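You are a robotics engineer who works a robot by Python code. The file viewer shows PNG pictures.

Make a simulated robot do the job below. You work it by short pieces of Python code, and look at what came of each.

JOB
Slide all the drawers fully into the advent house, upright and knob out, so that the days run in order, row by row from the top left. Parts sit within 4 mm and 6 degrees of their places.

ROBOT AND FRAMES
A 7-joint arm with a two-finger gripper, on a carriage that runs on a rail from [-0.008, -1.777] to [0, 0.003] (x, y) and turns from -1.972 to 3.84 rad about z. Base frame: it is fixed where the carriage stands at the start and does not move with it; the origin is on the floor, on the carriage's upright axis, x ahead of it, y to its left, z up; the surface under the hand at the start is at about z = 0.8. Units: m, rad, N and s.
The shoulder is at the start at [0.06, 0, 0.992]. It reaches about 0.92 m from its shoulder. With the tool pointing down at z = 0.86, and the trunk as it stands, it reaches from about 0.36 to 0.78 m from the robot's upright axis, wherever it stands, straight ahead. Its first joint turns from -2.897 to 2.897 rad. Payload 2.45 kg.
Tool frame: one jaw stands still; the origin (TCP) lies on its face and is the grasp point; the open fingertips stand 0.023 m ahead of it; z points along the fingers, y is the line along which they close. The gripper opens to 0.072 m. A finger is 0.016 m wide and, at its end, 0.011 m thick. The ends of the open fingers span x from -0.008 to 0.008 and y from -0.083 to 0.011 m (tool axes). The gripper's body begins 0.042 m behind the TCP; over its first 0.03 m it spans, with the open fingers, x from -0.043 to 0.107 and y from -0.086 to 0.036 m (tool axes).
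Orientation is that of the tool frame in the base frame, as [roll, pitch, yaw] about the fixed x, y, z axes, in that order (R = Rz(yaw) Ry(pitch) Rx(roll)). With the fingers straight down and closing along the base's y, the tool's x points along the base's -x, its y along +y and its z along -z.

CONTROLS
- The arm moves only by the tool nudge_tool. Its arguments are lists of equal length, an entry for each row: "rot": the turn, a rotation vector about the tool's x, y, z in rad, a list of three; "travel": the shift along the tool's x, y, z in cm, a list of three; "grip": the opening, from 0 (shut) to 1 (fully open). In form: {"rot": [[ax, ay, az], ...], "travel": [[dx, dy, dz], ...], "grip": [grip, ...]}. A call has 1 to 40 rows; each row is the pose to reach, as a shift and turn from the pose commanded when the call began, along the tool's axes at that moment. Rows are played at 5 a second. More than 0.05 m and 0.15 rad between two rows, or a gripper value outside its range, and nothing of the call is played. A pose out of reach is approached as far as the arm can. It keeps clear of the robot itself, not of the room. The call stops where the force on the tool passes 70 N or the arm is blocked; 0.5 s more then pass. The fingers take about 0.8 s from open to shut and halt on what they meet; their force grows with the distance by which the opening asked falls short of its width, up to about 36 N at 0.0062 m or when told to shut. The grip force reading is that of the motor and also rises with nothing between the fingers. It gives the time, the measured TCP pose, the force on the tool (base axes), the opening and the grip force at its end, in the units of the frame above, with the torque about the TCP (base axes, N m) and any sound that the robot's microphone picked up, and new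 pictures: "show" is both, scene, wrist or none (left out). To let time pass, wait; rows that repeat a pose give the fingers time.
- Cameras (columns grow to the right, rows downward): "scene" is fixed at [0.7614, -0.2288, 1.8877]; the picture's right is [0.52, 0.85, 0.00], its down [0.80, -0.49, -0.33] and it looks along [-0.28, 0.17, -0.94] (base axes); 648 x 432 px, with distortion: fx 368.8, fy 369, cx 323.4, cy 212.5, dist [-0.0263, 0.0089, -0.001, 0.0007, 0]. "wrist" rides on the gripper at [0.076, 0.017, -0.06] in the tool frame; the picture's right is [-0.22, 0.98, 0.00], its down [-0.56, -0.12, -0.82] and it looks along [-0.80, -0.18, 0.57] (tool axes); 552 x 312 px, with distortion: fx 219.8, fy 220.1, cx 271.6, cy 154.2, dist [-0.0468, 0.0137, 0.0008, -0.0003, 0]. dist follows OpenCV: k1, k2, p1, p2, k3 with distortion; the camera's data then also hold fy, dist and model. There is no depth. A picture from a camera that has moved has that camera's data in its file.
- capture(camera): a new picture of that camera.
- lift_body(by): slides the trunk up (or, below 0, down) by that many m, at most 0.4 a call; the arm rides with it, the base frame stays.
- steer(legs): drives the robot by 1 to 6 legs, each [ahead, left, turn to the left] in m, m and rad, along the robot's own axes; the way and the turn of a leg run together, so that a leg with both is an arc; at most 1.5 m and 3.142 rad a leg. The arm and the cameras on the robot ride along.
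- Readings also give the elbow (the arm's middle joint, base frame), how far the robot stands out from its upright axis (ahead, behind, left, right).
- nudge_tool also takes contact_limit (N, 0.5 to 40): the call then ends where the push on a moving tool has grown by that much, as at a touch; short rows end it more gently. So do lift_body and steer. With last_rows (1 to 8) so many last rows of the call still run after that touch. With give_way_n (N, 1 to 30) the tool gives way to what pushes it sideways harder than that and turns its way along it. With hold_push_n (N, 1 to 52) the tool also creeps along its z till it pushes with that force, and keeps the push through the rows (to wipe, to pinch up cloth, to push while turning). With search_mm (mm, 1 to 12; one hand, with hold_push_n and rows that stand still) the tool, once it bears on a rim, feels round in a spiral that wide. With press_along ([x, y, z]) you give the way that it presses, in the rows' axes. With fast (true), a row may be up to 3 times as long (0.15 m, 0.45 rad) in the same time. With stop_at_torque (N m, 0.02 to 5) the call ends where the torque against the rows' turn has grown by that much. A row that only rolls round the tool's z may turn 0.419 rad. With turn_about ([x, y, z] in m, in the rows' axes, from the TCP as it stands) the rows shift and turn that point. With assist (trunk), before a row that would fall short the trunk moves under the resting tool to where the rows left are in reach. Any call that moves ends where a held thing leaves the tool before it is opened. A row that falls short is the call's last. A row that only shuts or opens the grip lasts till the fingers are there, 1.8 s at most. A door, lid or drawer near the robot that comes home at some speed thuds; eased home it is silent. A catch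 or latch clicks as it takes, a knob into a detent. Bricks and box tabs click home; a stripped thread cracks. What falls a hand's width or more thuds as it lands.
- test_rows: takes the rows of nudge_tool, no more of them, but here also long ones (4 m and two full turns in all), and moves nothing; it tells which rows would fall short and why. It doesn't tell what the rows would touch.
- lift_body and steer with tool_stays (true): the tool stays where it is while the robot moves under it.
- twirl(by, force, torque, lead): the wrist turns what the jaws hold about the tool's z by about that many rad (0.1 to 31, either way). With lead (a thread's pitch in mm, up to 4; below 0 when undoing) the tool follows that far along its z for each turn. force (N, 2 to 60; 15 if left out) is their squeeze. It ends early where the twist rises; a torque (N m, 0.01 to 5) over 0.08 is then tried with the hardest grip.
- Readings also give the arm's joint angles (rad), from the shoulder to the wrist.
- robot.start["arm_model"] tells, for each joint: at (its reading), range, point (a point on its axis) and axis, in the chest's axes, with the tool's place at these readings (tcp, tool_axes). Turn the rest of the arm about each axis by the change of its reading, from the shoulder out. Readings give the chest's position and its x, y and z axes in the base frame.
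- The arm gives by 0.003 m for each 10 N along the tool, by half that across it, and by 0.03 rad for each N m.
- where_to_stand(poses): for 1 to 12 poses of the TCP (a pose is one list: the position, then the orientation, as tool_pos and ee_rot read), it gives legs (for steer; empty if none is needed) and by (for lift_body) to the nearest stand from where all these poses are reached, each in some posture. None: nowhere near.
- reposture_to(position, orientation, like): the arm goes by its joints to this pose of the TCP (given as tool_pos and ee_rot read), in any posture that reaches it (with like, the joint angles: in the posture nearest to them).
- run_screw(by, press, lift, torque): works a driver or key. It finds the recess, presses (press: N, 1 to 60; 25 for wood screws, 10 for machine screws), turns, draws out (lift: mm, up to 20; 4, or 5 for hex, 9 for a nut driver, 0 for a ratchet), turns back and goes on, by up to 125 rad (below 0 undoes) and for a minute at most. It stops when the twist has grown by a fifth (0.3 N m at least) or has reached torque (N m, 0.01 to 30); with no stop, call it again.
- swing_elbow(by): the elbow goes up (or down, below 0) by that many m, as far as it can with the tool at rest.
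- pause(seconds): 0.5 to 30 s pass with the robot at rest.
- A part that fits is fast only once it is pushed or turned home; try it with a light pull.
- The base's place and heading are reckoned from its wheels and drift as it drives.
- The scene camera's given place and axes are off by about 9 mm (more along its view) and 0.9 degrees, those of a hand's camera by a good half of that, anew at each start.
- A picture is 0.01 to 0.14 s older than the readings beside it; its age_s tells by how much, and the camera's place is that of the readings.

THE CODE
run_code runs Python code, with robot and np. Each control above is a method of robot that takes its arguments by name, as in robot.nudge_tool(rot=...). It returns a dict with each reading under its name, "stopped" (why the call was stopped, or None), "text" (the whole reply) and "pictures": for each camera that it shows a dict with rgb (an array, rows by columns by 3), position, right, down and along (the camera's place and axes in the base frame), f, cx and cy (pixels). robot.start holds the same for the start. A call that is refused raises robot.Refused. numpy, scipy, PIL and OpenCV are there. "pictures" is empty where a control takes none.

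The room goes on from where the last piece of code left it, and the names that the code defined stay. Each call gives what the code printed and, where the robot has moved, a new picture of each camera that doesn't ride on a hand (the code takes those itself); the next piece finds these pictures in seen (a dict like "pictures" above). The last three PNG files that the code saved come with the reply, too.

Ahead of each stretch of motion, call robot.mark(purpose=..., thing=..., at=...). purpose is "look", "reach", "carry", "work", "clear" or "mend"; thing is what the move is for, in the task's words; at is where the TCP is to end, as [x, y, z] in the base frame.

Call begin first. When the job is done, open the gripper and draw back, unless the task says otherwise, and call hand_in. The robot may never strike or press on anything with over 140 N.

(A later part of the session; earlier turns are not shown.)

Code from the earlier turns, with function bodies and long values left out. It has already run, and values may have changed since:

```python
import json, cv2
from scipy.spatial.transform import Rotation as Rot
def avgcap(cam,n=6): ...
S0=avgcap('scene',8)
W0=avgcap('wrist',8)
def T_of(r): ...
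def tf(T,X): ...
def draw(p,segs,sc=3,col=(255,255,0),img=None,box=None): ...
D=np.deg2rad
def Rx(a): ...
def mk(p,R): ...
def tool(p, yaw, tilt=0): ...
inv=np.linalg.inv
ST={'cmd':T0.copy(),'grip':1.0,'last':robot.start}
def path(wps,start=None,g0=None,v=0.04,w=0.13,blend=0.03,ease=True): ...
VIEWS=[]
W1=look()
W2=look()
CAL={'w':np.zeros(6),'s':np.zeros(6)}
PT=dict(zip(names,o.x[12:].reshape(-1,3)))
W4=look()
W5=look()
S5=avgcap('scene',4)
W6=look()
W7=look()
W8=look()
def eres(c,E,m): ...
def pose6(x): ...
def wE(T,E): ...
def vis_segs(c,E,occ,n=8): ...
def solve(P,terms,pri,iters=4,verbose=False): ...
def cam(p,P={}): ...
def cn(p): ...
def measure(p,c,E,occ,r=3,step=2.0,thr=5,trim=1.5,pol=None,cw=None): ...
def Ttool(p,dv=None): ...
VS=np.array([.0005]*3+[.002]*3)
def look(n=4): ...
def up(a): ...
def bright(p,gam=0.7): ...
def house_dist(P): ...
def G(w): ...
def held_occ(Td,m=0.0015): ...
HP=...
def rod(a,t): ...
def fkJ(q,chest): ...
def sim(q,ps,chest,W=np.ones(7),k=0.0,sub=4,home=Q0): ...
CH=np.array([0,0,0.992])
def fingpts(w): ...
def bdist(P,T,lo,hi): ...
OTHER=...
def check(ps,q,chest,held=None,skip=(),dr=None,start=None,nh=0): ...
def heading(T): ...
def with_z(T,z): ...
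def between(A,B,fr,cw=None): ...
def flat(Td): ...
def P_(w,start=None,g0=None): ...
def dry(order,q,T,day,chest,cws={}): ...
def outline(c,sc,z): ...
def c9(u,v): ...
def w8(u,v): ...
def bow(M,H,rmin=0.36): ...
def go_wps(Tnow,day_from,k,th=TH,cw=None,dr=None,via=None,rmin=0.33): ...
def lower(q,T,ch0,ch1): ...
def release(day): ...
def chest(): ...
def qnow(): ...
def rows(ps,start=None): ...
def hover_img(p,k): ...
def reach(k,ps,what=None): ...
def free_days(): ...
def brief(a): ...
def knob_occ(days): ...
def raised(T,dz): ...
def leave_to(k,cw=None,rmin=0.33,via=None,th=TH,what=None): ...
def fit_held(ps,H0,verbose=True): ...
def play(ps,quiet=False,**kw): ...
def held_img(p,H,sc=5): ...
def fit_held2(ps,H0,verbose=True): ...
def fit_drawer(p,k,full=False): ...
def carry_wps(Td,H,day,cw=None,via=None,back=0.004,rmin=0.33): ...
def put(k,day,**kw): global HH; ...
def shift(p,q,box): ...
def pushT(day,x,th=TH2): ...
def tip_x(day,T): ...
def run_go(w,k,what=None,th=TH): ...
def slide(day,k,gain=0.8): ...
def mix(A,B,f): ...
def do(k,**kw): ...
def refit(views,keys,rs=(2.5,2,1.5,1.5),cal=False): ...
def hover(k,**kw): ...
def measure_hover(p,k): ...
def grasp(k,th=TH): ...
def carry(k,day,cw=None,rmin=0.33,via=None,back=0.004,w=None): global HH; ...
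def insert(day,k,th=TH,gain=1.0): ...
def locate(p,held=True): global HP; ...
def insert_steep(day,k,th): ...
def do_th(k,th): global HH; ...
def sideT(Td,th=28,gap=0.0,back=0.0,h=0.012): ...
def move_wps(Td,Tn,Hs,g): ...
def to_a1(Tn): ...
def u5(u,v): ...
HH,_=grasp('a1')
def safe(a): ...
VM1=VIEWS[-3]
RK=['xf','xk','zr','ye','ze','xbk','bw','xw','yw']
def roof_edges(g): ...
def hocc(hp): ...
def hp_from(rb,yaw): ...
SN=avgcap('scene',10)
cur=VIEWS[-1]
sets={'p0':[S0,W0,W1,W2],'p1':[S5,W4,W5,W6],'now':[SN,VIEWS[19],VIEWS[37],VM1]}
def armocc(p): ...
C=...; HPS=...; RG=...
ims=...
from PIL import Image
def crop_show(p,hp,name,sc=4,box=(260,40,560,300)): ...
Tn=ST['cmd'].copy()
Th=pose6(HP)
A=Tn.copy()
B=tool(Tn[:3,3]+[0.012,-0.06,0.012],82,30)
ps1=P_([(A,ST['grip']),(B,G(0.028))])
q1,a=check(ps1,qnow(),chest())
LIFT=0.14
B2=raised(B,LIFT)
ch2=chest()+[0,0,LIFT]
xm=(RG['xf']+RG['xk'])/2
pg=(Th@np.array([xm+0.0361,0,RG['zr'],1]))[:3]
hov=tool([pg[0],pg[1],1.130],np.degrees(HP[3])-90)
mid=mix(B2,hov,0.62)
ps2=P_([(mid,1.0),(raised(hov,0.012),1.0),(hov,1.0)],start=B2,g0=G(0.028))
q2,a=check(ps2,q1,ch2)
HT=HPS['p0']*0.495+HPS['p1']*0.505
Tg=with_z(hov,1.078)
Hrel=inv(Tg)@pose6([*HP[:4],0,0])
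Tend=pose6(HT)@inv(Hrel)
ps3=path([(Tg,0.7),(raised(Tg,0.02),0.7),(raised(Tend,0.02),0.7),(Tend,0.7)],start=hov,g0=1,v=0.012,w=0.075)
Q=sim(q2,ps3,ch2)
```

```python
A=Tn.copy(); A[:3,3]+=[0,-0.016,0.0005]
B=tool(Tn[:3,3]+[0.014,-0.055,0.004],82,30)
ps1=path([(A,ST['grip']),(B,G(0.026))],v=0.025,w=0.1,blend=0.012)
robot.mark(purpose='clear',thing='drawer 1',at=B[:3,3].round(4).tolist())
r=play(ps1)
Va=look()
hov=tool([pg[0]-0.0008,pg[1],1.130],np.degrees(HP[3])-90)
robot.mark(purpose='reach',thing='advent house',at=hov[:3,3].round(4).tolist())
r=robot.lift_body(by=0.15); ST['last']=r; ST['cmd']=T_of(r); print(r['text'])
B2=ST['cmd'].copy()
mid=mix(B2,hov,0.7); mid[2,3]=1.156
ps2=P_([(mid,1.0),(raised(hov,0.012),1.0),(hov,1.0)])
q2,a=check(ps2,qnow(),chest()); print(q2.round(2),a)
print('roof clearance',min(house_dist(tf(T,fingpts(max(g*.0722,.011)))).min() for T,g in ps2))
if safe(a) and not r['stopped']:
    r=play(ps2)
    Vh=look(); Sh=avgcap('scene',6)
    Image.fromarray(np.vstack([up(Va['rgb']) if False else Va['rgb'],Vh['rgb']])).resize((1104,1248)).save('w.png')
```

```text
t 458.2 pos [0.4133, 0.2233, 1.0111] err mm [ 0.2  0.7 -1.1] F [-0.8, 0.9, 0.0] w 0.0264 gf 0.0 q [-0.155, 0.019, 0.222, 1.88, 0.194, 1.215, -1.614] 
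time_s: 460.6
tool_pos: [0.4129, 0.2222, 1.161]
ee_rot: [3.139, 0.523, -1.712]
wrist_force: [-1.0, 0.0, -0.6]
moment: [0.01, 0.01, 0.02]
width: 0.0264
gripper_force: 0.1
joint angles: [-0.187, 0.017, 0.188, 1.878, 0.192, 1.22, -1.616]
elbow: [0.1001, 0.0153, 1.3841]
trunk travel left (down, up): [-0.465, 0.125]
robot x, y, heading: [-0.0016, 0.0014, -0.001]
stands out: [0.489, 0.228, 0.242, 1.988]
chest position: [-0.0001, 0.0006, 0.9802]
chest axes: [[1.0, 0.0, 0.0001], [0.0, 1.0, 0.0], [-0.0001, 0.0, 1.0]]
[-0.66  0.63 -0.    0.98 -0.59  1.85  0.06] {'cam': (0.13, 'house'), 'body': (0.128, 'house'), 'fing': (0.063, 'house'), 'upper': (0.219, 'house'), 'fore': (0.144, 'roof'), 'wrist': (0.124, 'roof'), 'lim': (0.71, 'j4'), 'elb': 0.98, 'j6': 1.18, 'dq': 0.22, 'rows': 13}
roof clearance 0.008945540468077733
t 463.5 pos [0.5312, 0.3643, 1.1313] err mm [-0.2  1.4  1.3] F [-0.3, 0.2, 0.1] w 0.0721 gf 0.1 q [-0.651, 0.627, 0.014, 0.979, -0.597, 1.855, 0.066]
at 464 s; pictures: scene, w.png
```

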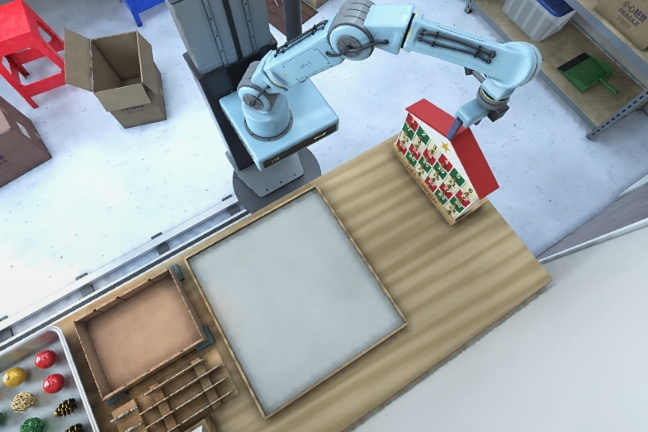

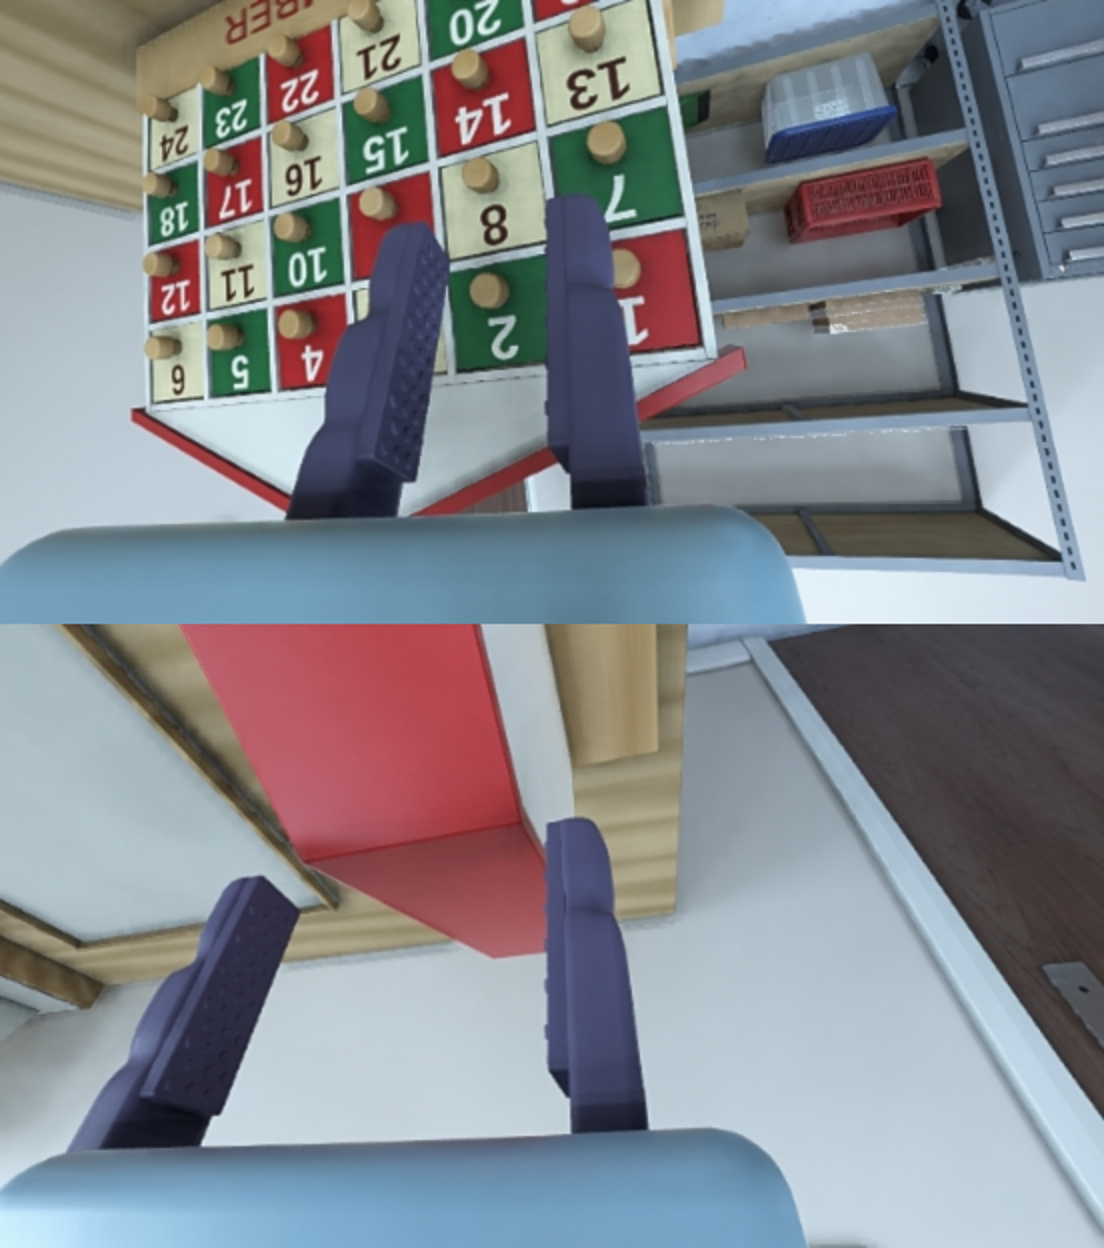

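```python
E0=roof_edges(RG)
def wEh(hp,E=E0):
    T=pose6(hp); return E@T[:3,:3].T+T[:3,3]
c=cam(Vh); a=draw(c,wEh(HP),3,col=(0,255,255)); Image.fromarray(np.array(a)).save('hov.png')
def fit_house(views,hp0,sig=(.01,.01,1e-8,.05,1e-8,1e-8),E=E0,occs=None,rs=(5,3,2.5,2)):
    P={'h':np.array(hp0,float)}
    for r_ in rs:
        terms=[];ms=[]
        for i,p in enumerate(views):
            c=cam(p); m=measure(p,c,wEh(P['h'],E),hocc(P['h'])+(occs[i] if occs else []),r=r_); ms.append(m)
            if m is None: continue
            terms.append((['h'],(lambda P,c=c,m=m: eres(c,wEh(P['h'],E),m)/0.3),1.5))
        P,sd=solve(P,terms,{'h':(np.array(hp0,float),np.array(sig))})
    return P['h'],sd['h'],[(len(m['I']),round(float(np.median(np.abs(eres(cam(p),wEh(P['h'],E),m)))),2)) for p,m in zip(views,ms) if m is not None]
def aocc(q,ch):
    T,J,Pp=fkJ(np.array(q),np.array(ch)); return [(T,[-.05,-.095,-.26],[.04,.045,.028]),(mk(Pp[5],np.eye(3)),[-.07]*3,[.07]*3)]
Er=E0[[0,1,2,6,7,8,13]]
h,sd,inf=fit_house([Vh],HP,sig=(.01,.01,.003,.03,1e-8,1e-8),E=Er); print('wrist',h.round(4),np.degrees(h[3]).round(2),inf)
Tt=Ttool(Vh)
for nm,hh in(('HP',HP),('fit',h)):
    print(nm,tf(inv(Tt)@pose6(hh),np.array([[RG['xf'],0,RG['zr']],[RG['xk'],0,RG['zr']]])).round(4))
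hs,sd,inf=fit_house([Sh],HPS['now'],occs=[aocc(qnow(),chest())]); print('scene',hs.round(4),np.degrees(hs[3]).round(2),inf)
S0_=robot.start['pictures']['scene']
for nm,p,h0,oc in(('p0',S0,HPS['p0'],[]),('p1',S5,HPS['p1'],aocc(W5['q'],CH))):
    hh,sd,inf=fit_house([p],h0,occs=[oc]); print(nm,hh.round(4),np.degrees(hh[3]).round(2),inf,sd.round(5))
h5,sd,inf=fit_house([W5],HPS['p1'],sig=(.01,.01,.003,.03,1e-8,1e-8),E=Er) if 'Tn' in W5 else (None,None,None); print(h5,inf)
```

```text
wrist [5.3150e-01 2.9820e-01 8.4300e-01 1.5733e+00 9.0000e-04 2.2000e-03] 90.15 [(92, 0.13)]
HP [[-0.0011 -0.0706  0.0346]
 [-0.0011 -0.0047  0.0349]]
fit [[-0.0004 -0.0716  0.0357]
 [-0.0008 -0.0058  0.036 ]]
scene [0.5312 0.2993 0.8441 1.5748 0.     0.    ] 90.23 [(136, 0.24)]
p0 [0.613  0.2147 0.844  2.9938 0.     0.    ] 171.53 [(182, 0.19)] [8.0e-05 1.3e-04 0.0e+00 8.3e-04 0.0e+00 0.0e+00]
p1 [0.6272 0.3103 0.844  2.9922 0.     0.    ] 171.44 [(113, 0.19)] [0.00011 0.00019 0.      0.00091 0.      0.     ]
[0.62702907 0.3101507  0.84395736 2.98918936 0.         0.        ] [(68, 0.13)]
at 464 s; pictures: hov.png
```

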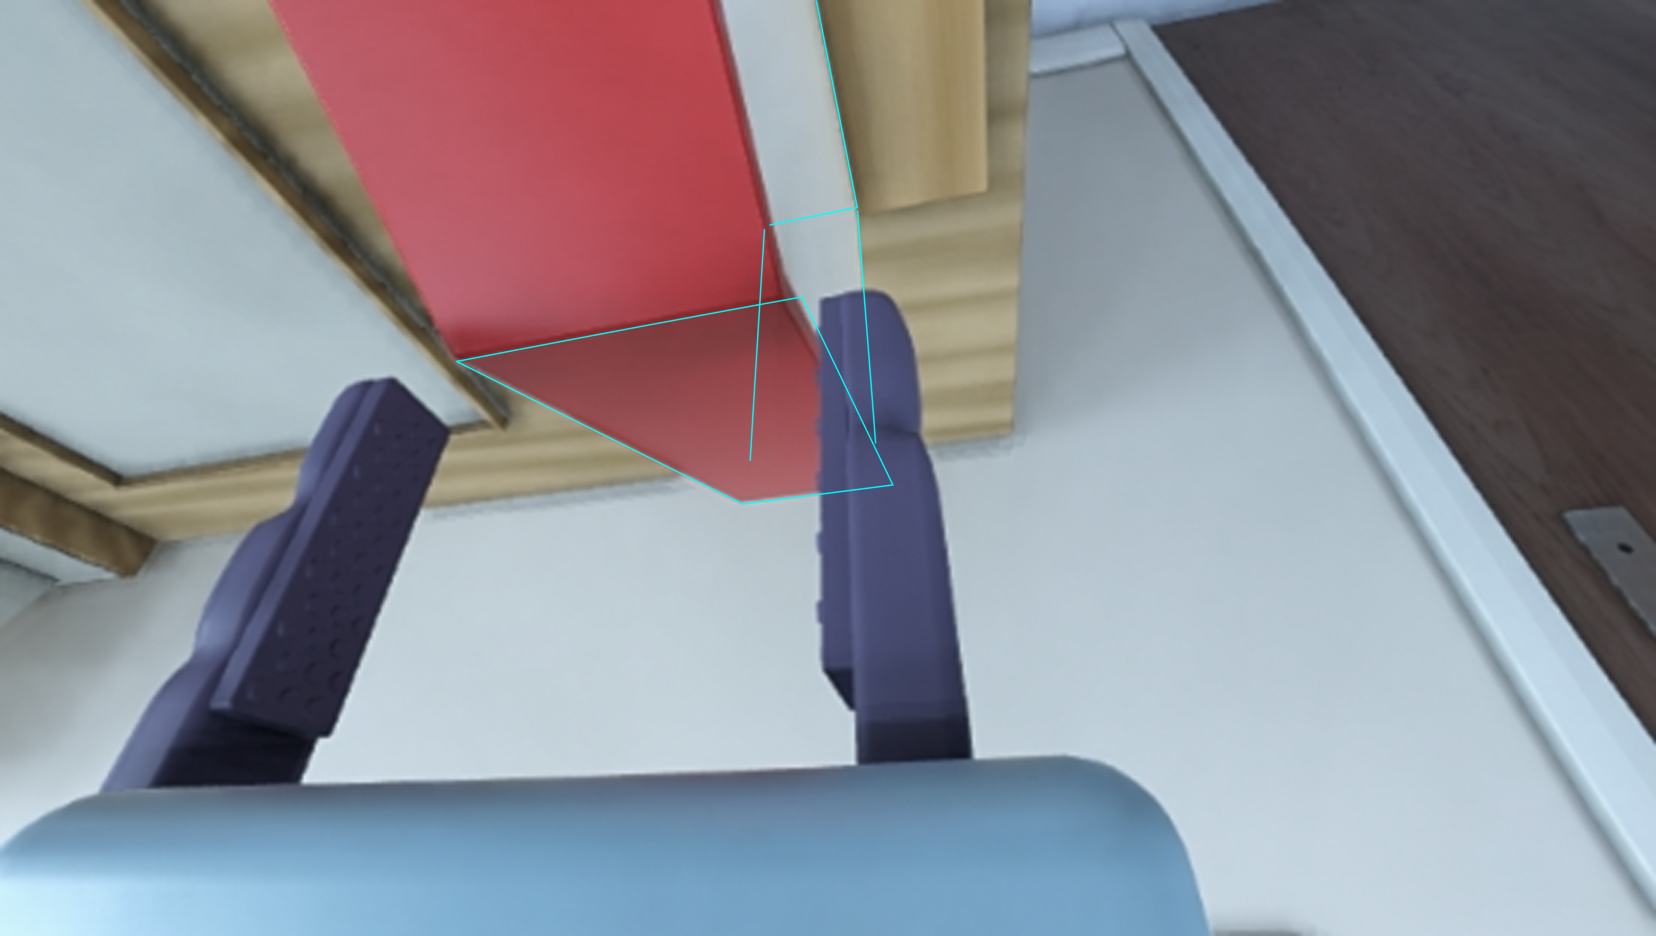

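```python
def ray(c,u):
    x=cv2.undistortPoints(np.array([[u]],float),np.array([[c['f'],0,c['cx']],[0,c['fy'],c['cy']],[0,0,1]]),np.array(c['dist'],float))[0,0]
    return c['right']*x[0]+c['down']*x[1]+c['along']
import cv2
def onz(c,u,z):
    d=ray(c,u); return c['position']+d*(z-c['position'][2])/d[2]
for nm,p,us in(('now',Vh,[(151.3,119),(259,98.3)]),('W5',W5,[(171,138),(273,122)]),('W6',W6,[(674-552,210),(825-552,197)]),('W7',W7,[(112,208),(273,195)]),('W8',W8,[(665-552,208),(825-552,193)])):
    c=cam(p); Tt=Ttool(p)
    for z in(1.0953,1.0963):
        print(nm,z,[tf(inv(Tt),onz(c,u,z+(Tt[2,3]-1.0785 if nm in('W7','W8') else 0))[None])[0].round(4) for u in us])
def cropz(p,box,sc=8):
    x0,y0,x1,y1=box; return np.array(Image.fromarray(p['rgb'][y0:y1,x0:x1]).resize(((x1-x0)*sc,(y1-y0)*sc),Image.BICUBIC))
Image.fromarray(np.vstack([cropz(Vh,(130,70,300,150)),cropz(W5,(130,90,300,170))])).save('z.png')
```

```text
now 1.0953 [array([-0.0013, -0.0714,  0.0357]), array([-0.001 , -0.0088,  0.0359])]
now 1.0963 [array([-0.0004, -0.0704,  0.0347]), array([-0.0002, -0.0086,  0.0349])]
W5 1.0953 [array([-0.0159, -0.0676,  0.0331]), array([-0.0163, -0.0049,  0.033 ])]
W5 1.0963 [array([-0.0149, -0.0666,  0.032 ]), array([-0.0152, -0.0047,  0.032 ])]
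W6 1.0953 [array([-0.0024, -0.0675, -0.0172]), array([-0.0035, -0.0025, -0.0171])]
W6 1.0963 [array([-0.0002, -0.0651, -0.0182]), array([-0.0013, -0.0021, -0.0181])]
W7 1.0953 [array([ 0.0008, -0.0695, -0.0174]), array([-0.0025, -0.0023, -0.0168])]
W7 1.0963 [array([ 0.0028, -0.0671, -0.0184]), array([-0.0003, -0.0019, -0.0178])]
W8 1.0953 [array([ 0.0001, -0.0698, -0.0171]), array([-0.0008, -0.002 , -0.0168])]
W8 1.0963 [array([ 0.0021, -0.0674, -0.0181]), array([ 0.0012, -0.0015, -0.0178])]
at 464 s; pictures: z.png
```

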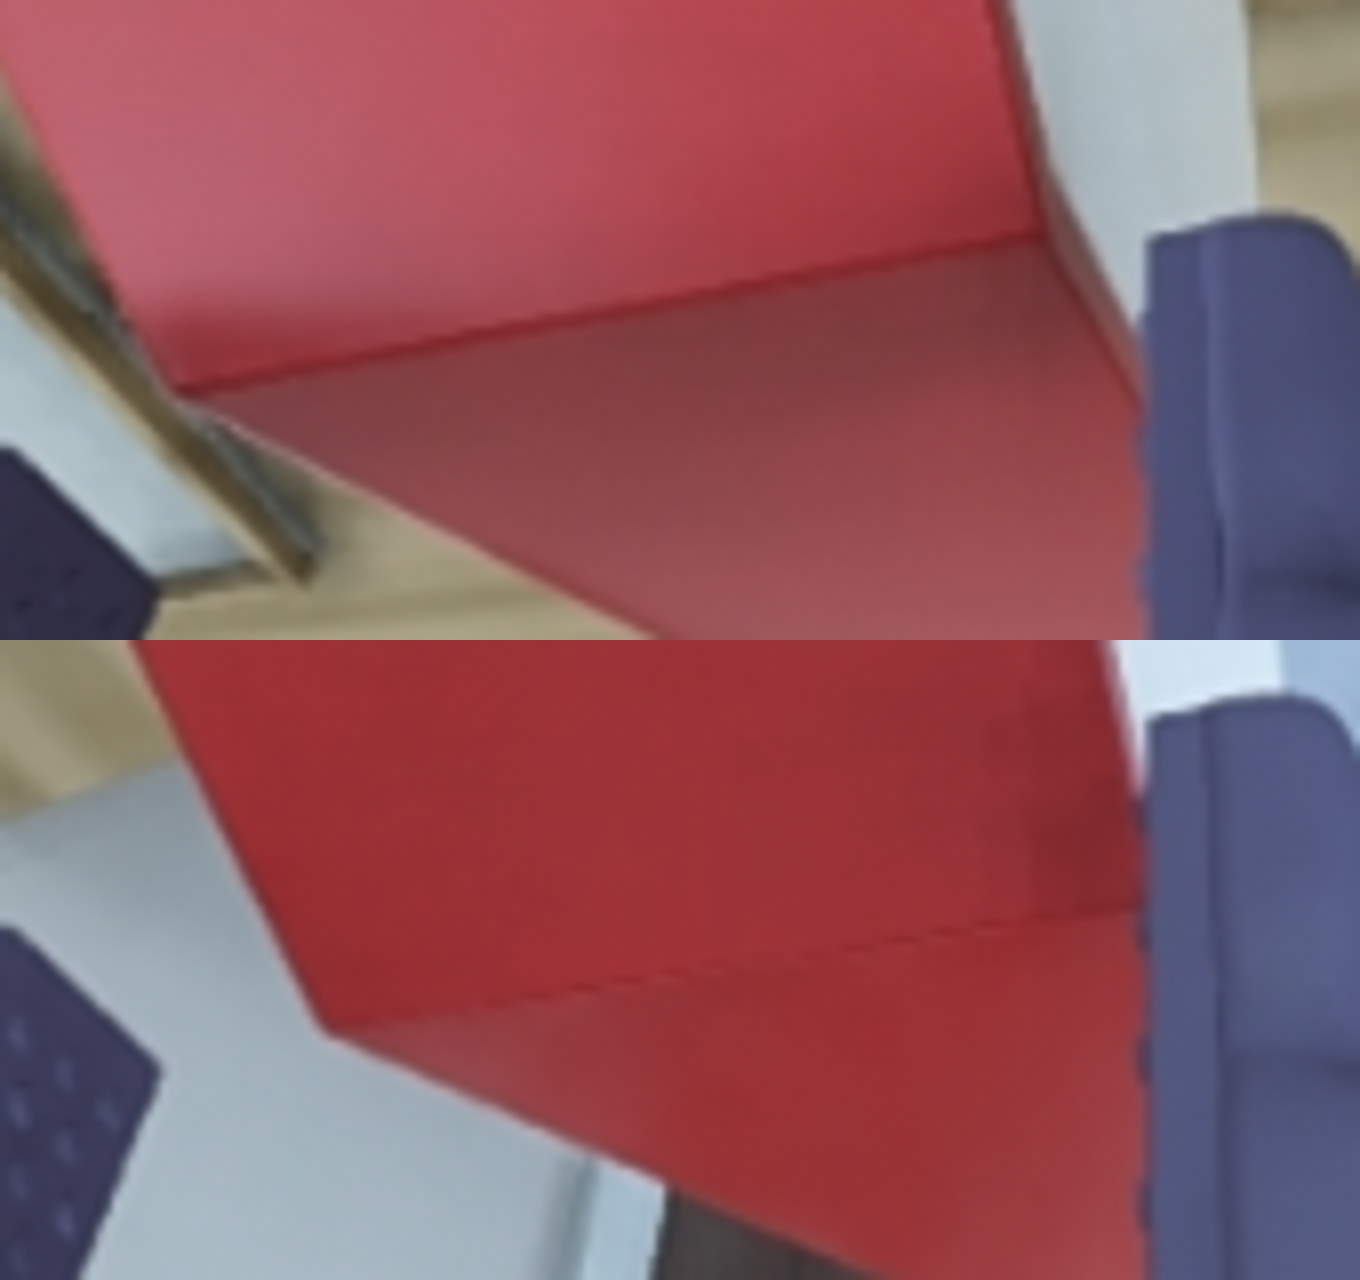

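```python
Tc=ST['cmd'].copy(); pc=Tc[:3,3]+Tc[:3,:3]@[-0.0005,-0.0040,0]
Tg=tool([pc[0],pc[1],1.078],0.2)
robot.mark(purpose='reach',thing='advent house',at=Tg[:3,3].round(4).tolist())
ps=path([(with_z(Tg,1.1235),1.0),(Tg,1.0)],v=0.005,w=0.05,blend=0.002)
r=play(ps,contact_limit=5)
Vg2=look()
c=cam(Vg2); Image.fromarray(Vg2['rgb']).resize((1104,624),Image.BICUBIC).save('w.png'); print(r['ee_rot'],r['moment'],chest())
```

```text
t 466.4 pos [0.5298, 0.3588, 1.0777] err mm [-1.7 -1.5 -0.3] F [0.4, 0.2, 0.6] w 0.0721 gf 0.1 q [-0.639, 0.621, 0.023, 1.155, -0.506, 1.635, 0.169] 
[-3.139, -0.003, -3.139] [0.0, -0.01, -0.03] [0.000e+00 6.000e-04 9.802e-01]
at 466 s; pictures: scene, w.png
```

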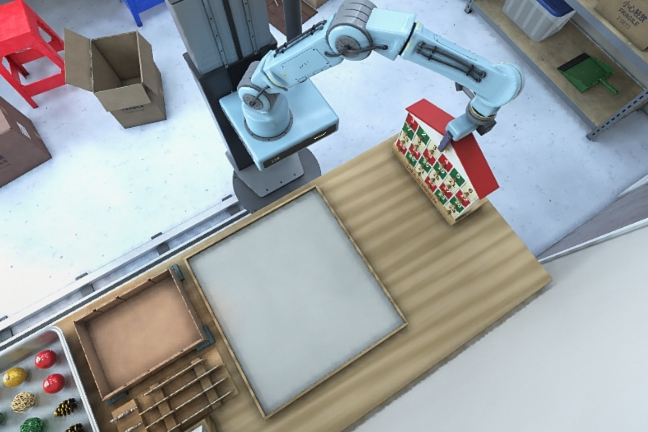

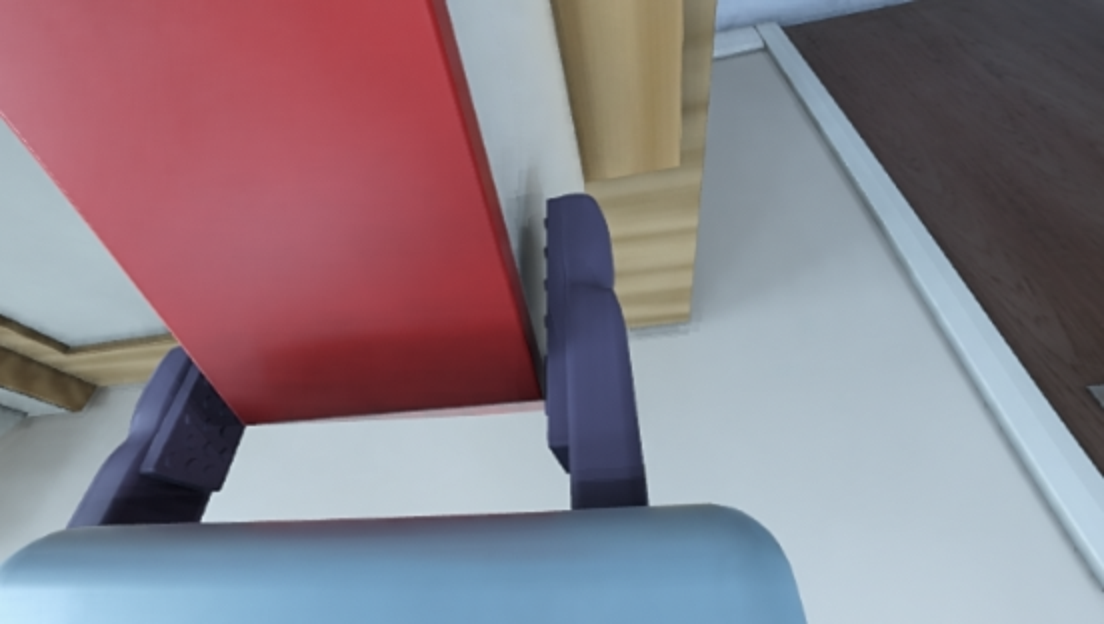

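```python
Tc=ST['cmd'].copy(); T1=Tc.copy(); T1[:3,3]+=[0.0008,-0.0015,0]
robot.mark(purpose='reach',thing='advent house',at=T1[:3,3].round(4).tolist())
r=play([(T1,0.93),(T1,0.85),(T1,0.7),(T1,0.7)])
if r['gripper_force']>25 and 0.058<r['width']<0.067:
    Tend=pose6(HT)@inv(pose6(hs))@T1
    robot.mark(purpose='carry',thing='advent house',at=Tend[:3,3].round(4).tolist())
    r=play(path([(raised(T1,0.022),0.7)],v=0.005,blend=0.003)); print(r['ee_rot'],r['moment'])
CMD=ST['cmd'].copy(); Vl=look(); ST['cmd']=CMD; Sl=avgcap('scene',6)
hl,sd,inf=fit_house([Sl],hs+[0,0,0.008,0,0,0],sig=(.01,.01,.004,.05,.04,.04),occs=[aocc(qnow(),chest())]); print(hl.round(4),np.degrees(hl[3:]).round(2),inf,sd.round(4))
Image.fromarray(Vl['rgb']).resize((1104,624),Image.BICUBIC).save('w.png')
Image.fromarray(np.hstack([cropz(Sh,(380,80,520,240),5),cropz(Sl,(380,80,520,240),5)])).save('z.png')
```

```text
t 467.7 pos [0.5324, 0.3571, 1.078] err mm [ 1.6 -0.2  0.4] F [0.6, -0.5, -0.3] w 0.0628 gf 35.7 q [-0.635, 0.621, 0.023, 1.155, -0.506, 1.635, 0.166] 
t 469.5 pos [0.5326, 0.3582, 1.1003] err mm [1.8 0.9 0.7] F [-1.7, -0.8, -22.4] w 0.0628 gf 35.4 q [-0.635, 0.614, 0.021, 1.096, -0.531, 1.714, 0.131] 
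[3.134, 0.0, -3.14] [0.29, -0.01, 0.02]
[ 0.5308  0.3066  0.8598  1.5712 -0.0164 -0.0021] [90.02 -0.94 -0.12] [(132, 0.16)] [0.0003 0.0008 0.0007 0.0013 0.0032 0.0019]
at 470 s; pictures: scene, w.png, z.png
```

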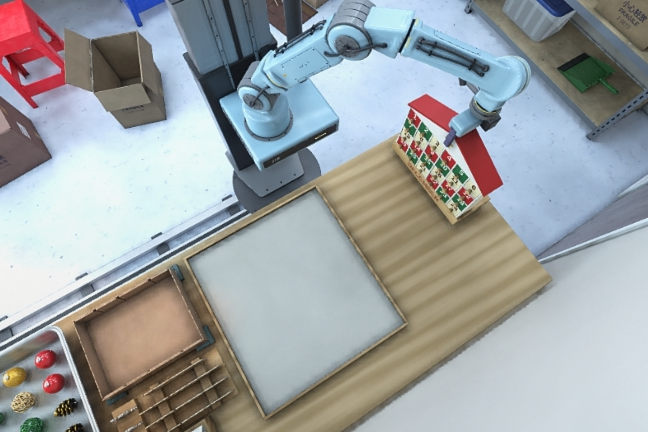

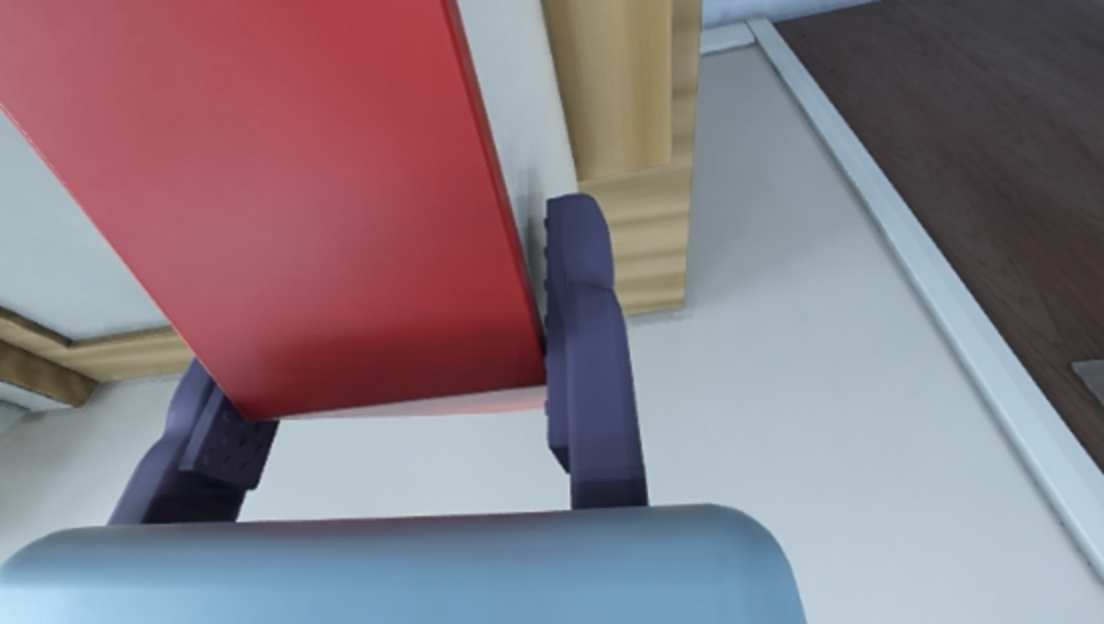

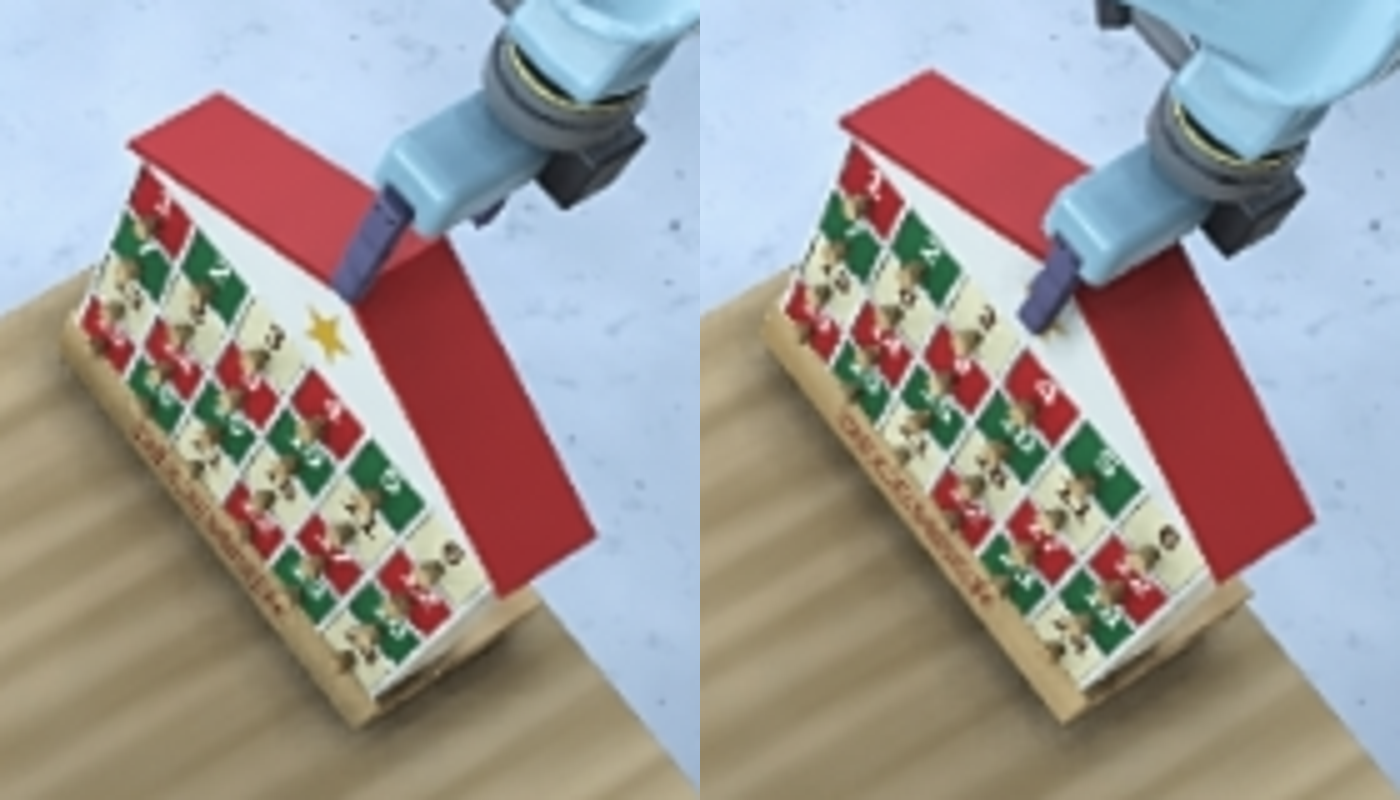

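```python
flat=lambda h,z=0.844: pose6([h[0],h[1],z,h[3],0,0])
hl2=hl.copy(); hl2[1]=0.3045
Dm=flat(HT)@inv(flat(hl2)); Tend=Dm@CMD
print(Tend.round(4))
ps=path([(Tend,0.7)],v=0.012,w=0.075,blend=0.024)
tr=robot.test_rows(**rows(ps)); print(tr['text'][-300:])
# sweep of the base against the tray
Hh=inv(CMD)@pose6(hl2); cs_=np.array([[x,y,-0.044] for x in(-0.006,0.131) for y in np.linspace(-.16,.16,9)])
Pw=np.concatenate([tf(T@Hh,cs_) for T,g in ps]); print('lowest',Pw[:,2].min().round(4),'min x',Pw[:,0].min().round(3),[(n,round(float(bdist(Pw,T,lo,hi).min()),3)) for n,T,lo,hi in OTHER])
robot.mark(purpose='carry',thing='advent house',at=with_z(Tend,1.078)[:3,3].round(4).tolist())
r=play(ps); print(r['ee_rot'],r['moment'])
CMD=ST['cmd'].copy(); Vl2=look(); ST['cmd']=CMD; Sl2=avgcap('scene',8)
h0=np.r_[HT[:2],hl[2],HT[3],hl[4:]]
hm,sd,inf=fit_house([Sl2],h0,sig=(.01,.01,.004,.05,.02,.02),occs=[aocc(qnow(),chest())]); print(hm.round(4),np.degrees(hm[3:]).round(2),inf,sd.round(4))
Image.fromarray(Vl2['rgb']).resize((1104,624),Image.BICUBIC).save('w.png')
a=np.array(draw(cam(Sl2),wEh(hm),6,col=(0,255,255))); Image.fromarray(a[110*6:250*6,350*6:530*6]).save('z.png')
```

```text
[[-0.1485 -0.9889  0.0029  0.5678]
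 [-0.9889  0.1485 -0.0029  0.2707]
 [ 0.0024 -0.0033 -1.      1.0996]
 [ 0.      0.      0.      1.    ]]
every row is in reach
lowest 0.8154 min x 0.362 [('table', 0.015), ('trayfloor', 0.096), ('box', 0.588), ('wall', 0.268), ('rim', 0.096), ('rim', 0.549), ('rim', 0.159), ('rim', 0.265)]
t 475.3 pos [0.569, 0.271, 1.0982] err mm [ 1.2  0.3 -1.4] F [-0.6, -0.1, -22.2] w 0.0628 gf 35.4 q [-0.326, 0.576, 0.291, 1.194, -0.665, 1.667, -1.321] 
[-3.139, -0.001, -1.723] [0.04, 0.4, 0.02]
[ 6.3290e-01  2.6310e-01  8.5980e-01  2.9896e+00  2.4600e-02 -2.4000e-03] [ 1.7129e+02  1.4100e+00 -1.4000e-01] [(113, 0.17)] [0.0004 0.0007 0.0014 0.0012 0.0022 0.002 ]
at 475 s; pictures: scene, w.png, z.png
```

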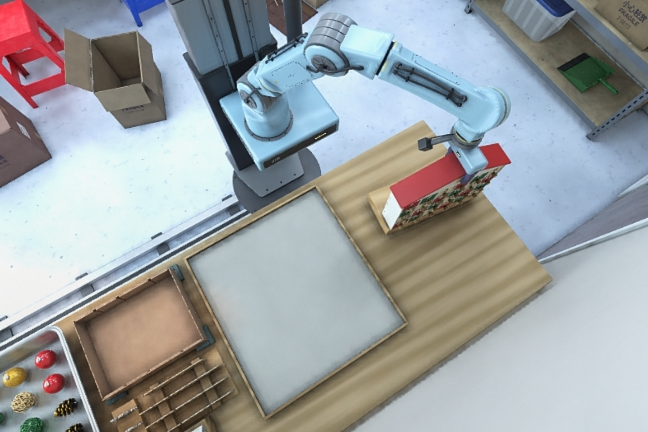

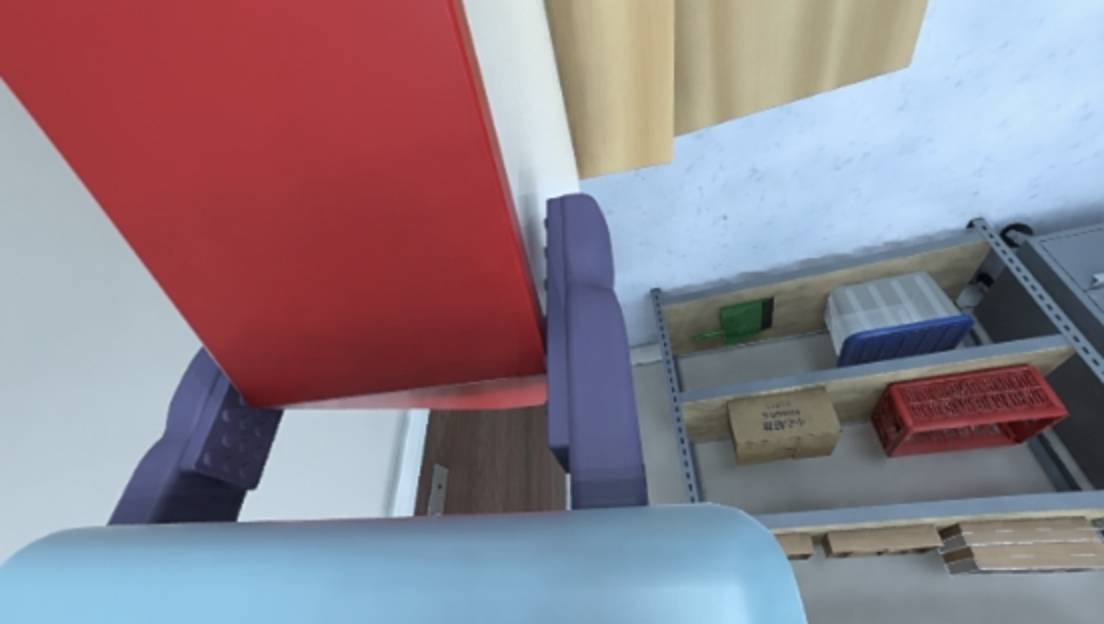

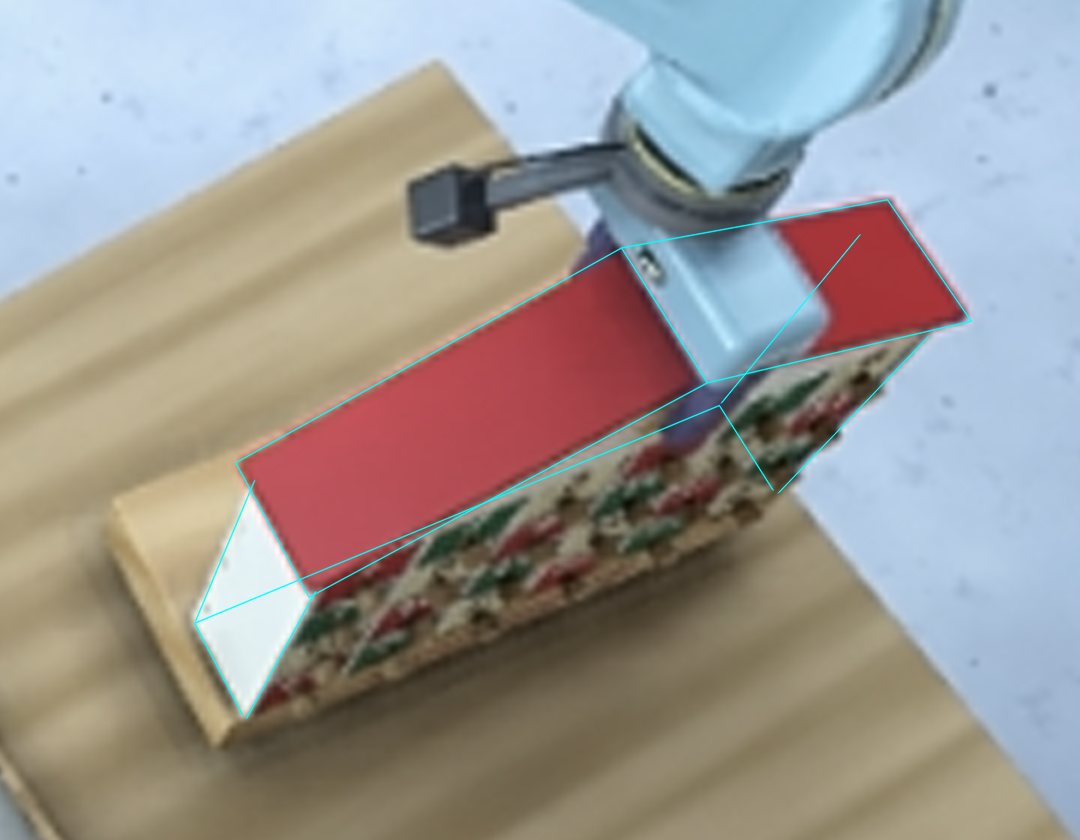

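```python
np.set_printoptions(suppress=True)
u_=np.array([0.1475,0.9891]); n_=np.array([0.9891,-0.1475])
RGw=dict(RG,xk=0.0578); Ew=roof_edges(RGw)
def fit2(vs,hp0,sig,rs=(5,3,2.5,2)):
    P={'h':np.array(hp0,float)}
    for r_ in rs:
        terms=[];ms=[]
        for p,E,oc in vs:
            c=cam(p); m=measure(p,c,wEh(P['h'],E),[(T,np.array(lo),np.array(hi)-[0.003,0,0]) for T,lo,hi in hocc(P['h'])]+oc,r=r_); ms.append((c,E,m))
            terms.append((['h'],(lambda P,c=c,m=m,E=E: eres(c,wEh(P['h'],E),m)/(0.3)),1.5))
        P,sd=solve(P,terms,{'h':(np.array(hp0,float),np.array(sig))})
    return P['h'],[(len(m['I']),round(float(np.median(np.abs(eres(c,wEh(P['h'],E),m)))),2)) for c,E,m in ms]
def rep(nm,h,inf): print(nm,h[:3].round(4),np.degrees(h[3:]).round(2),'along mm',round(float((h[:2]-HT[:2])@u_*1e3),2),'across',round(float((h[:2]-HT[:2])@n_*1e3),2),inf)
oc=aocc(qnow(),chest()); sg=(.01,.01,.004,.05,.02,.02)
rep('scene',*fit2([(Sl2,E0,oc)],hm,sg))
rep('wrist',*fit2([(Vl2,Ew,[])],hm,sg))
hj,inf=fit2([(Sl2,E0,oc),(Vl2,Ew,[])],hm,sg); rep('joint',hj,inf)
oc5=aocc(W5['q'],CH)
rep('p1 scene6',*fit2([(S5,E0,oc5)],HPS['p1'],sg)); rep('p1 joint W6',*fit2([(S5,E0,oc5),(W6,Ew,[])],HPS['p1'],sg)); rep('p1 wrist W6',*fit2([(W6,Ew,[])],HPS['p1'],sg))
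rep('p1 flat',*fit2([(S5,E0,oc5)],HPS['p1'],(.01,.01,1e-8,.05,1e-8,1e-8)))
rep('p0 scene6',*fit2([(S0,E0,[])],HPS['p0'],sg)); rep('p0 flat',*fit2([(S0,E0,[])],HPS['p0'],(.01,.01,1e-8,.05,1e-8,1e-8)))
Image.fromarray(np.array(draw(cam(Vl2),wEh(hj,Ew),2,col=(0,255,255)))).save('w.png')
```

```text
scene [0.6331 0.263  0.8599] [171.31   1.47  -0.12] along mm 2.16 across 12.91 [(113, 0.16)]
wrist [0.6315 0.2608 0.862 ] [171.39   1.31  -0.05] along mm -0.29 across 11.63 [(101, 0.09)]
joint [0.632  0.2629 0.861 ] [171.44   1.11  -0.14] along mm 1.84 across 11.86 [(113, 0.21), (101, 0.12)]
p1 scene6 [0.6272 0.3114 0.8423] [171.42   0.11  -0.1 ] along mm 49.17 across -0.05 [(112, 0.18)]
p1 joint W6 [0.6272 0.3104 0.844 ] [171.45   0.    -0.  ] along mm 48.15 across 0.06 [(113, 0.19), (104, 0.12)]
p1 wrist W6 [0.6272 0.3115 0.8435] [171.32   0.11  -0.02] along mm 49.24 across -0.08 [(104, 0.11)]
p1 flat [0.6272 0.3103 0.844 ] [171.44   0.     0.  ] along mm 48.05 across 0.11 [(113, 0.19)]
p0 scene6 [0.6122 0.2154 0.8418] [171.51  -0.06   0.13] along mm -47.99 across -0.75 [(183, 0.16)]
p0 flat [0.613  0.2147 0.844 ] [171.53   0.     0.  ] along mm -48.63 across 0.12 [(182, 0.19)]
at 475 s; pictures: w.png
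```

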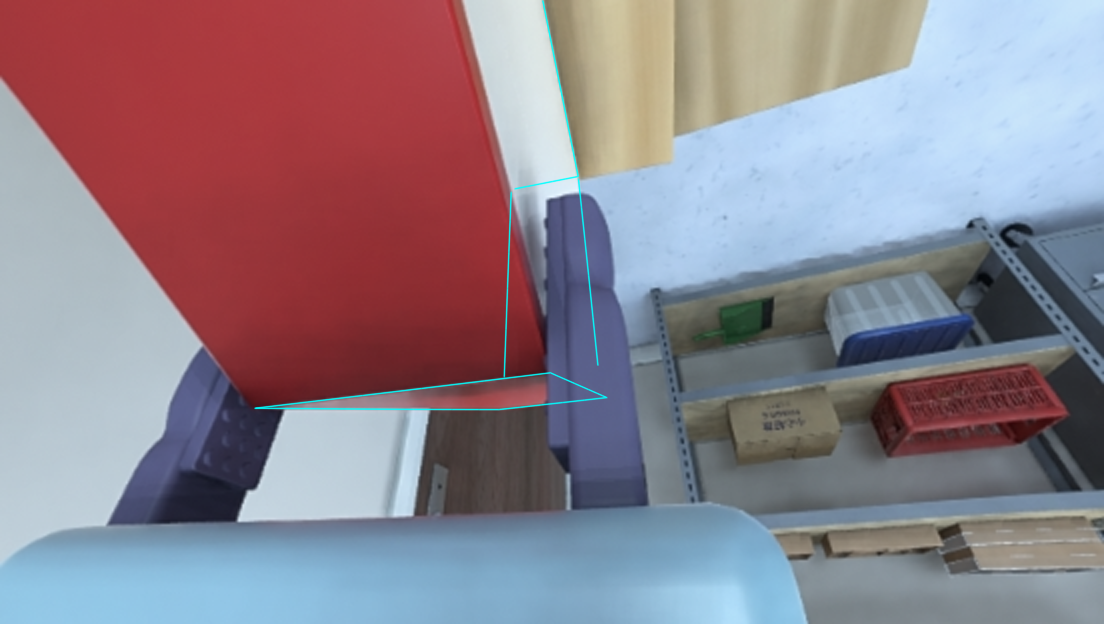

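```python
T2=CMD.copy(); T2[:2,3]+=-0.0012*u_-0.0105*n_
robot.mark(purpose='carry',thing='advent house',at=with_z(T2,1.081)[:3,3].round(4).tolist())
ps=path([(raised(T2,-0.007),0.7),(raised(T2,-0.026),0.7)],v=0.003,blend=0.002)
r=play(ps,contact_limit=20); print(r['ee_rot'],r['moment'],len(ps),r['text'][-250:])
CMD2=ps[-1][0].copy()
Vd=look(); Sd=avgcap('scene',8); oc=aocc(qnow(),chest()); fl=(.01,.01,1e-8,.05,1e-8,1e-8)
rep('flat scene',*fit2([(Sd,E0,oc)],HT,fl)); rep('scene6',*fit2([(Sd,E0,oc)],HT,sg))
hj,inf=fit2([(Sd,E0,oc),(Vd,Ew,[])],HT,sg); rep('joint',hj,inf); rep('wrist',*fit2([(Vd,Ew,[])],hj,sg))
Image.fromarray(np.array(draw(cam(Vd),wEh(hj,Ew),2,col=(0,255,255)))).save('w.png')
```

```text
t 478.4 pos [0.56, 0.2707, 1.0828] err mm [ 2.8 -0.4  9.2] F [0.2, 0.2, -19.9] w 0.0628 gf 36.1 q [-0.323, 0.557, 0.298, 1.272, -0.634, 1.59, -1.276] stopped in row 12: the force on the tool changed by as much as was asked; the commanded pose now lies on the row's line, as far along as the tool got
[-3.139, -0.003, -1.723] [0.07, 0.52, 0.03] 12 0.0004, 0.9797]
chest axes: [[1.0, -0.0001, -0.0012], [0.0001, 1.0, -0.0005], [0.0012, 0.0005, 1.0]]
stopped in row 12: the force on the tool changed by as much as was asked; the commanded pose now lies on the row's line, as far along as the tool got
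flat scene [0.6188 0.2631 0.844 ] [171.   0.   0.] along mm 0.16 across -1.2 [(109, 0.34)]
scene6 [0.6231 0.2621 0.8454] [171.33   1.36  -0.02] along mm -0.24 across 3.13 [(113, 0.15)]
joint [0.6227 0.2619 0.8456] [171.39   1.24   0.01] along mm -0.51 across 2.82 [(112, 0.16), (102, 0.1)]
wrist [0.6225 0.2602 0.8463] [171.41   1.23   0.08] along mm -2.2 across 2.82 [(102, 0.07)]
at 478 s; pictures: scene, w.png
```

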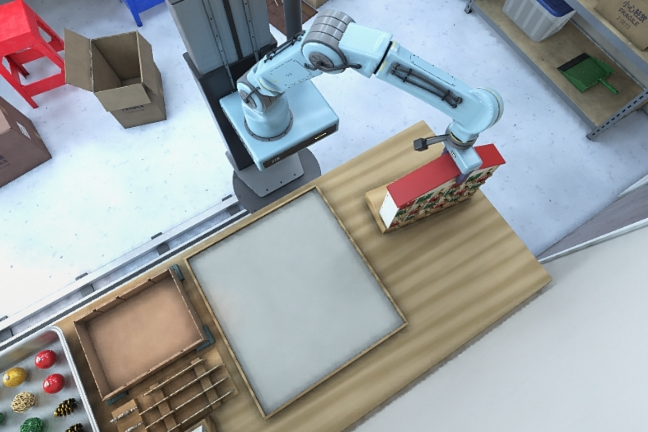

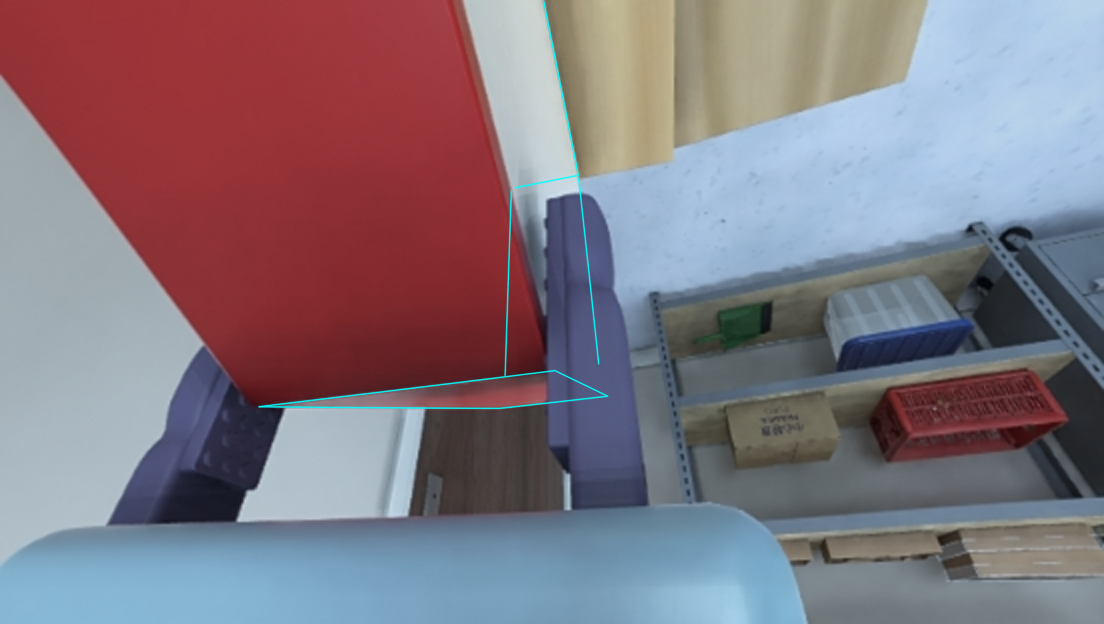

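```python
for pit in(1.0,1.25,1.5):
    h0=np.r_[HT[:2]+0.003*n_,0.844+0.131*np.sin(np.radians(pit)),HT[3],np.radians(pit),0]
    rep('scene %.2f'%pit,*fit2([(Sd,E0,oc)],h0,fl)); rep('wrist',*fit2([(Vd,Ew,[])],h0,fl))
rep('W6 flat',*fit2([(W6,Ew,[])],HPS['p1'],fl)); rep('W5 flat',*fit2([(W5,Ew,[])],HPS['p1'],fl))
# direct picture comparison: where the white end wall's edge and the eaves lie in p0, p1 and now
Image.fromarray(np.vstack([np.hstack([cropz(p,(345,175,425,245),8),cropz(p,(455,125,535,195),8)]) for p in(S0,Sd,S5)])).save('z.png')
```

```text
scene 1.00 [0.6222 0.2619 0.8463] [171.31   1.     0.  ] along mm -0.61 across 2.28 [(112, 0.19)]
wrist [0.6224 0.2604 0.8463] [171.41   1.     0.  ] along mm -2.05 across 2.73 [(101, 0.14)]
scene 1.25 [0.623  0.2615 0.8469] [171.36   1.25   0.  ] along mm -0.85 across 3.18 [(114, 0.17)]
wrist [0.6218 0.2594 0.8469] [171.12   1.25   0.  ] along mm -3.08 across 2.24 [(102, 0.18)]
scene 1.50 [0.6239 0.2611 0.8474] [171.4   1.5   0. ] along mm -1.11 across 4.1 [(114, 0.12)]
wrist [0.6065 0.2636 0.8474] [168.97   1.5    0.  ] along mm -1.19 across -13.45 [(71, 0.33)]
W6 flat [0.6271 0.3104 0.844 ] [171.4   0.    0. ] along mm 48.13 across -0.04 [(104, 0.11)]
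W5 flat [0.627  0.3101 0.844 ] [171.29   0.     0.  ] along mm 47.84 across -0.09 [(95, 0.12)]
at 478 s; pictures: z.png
```

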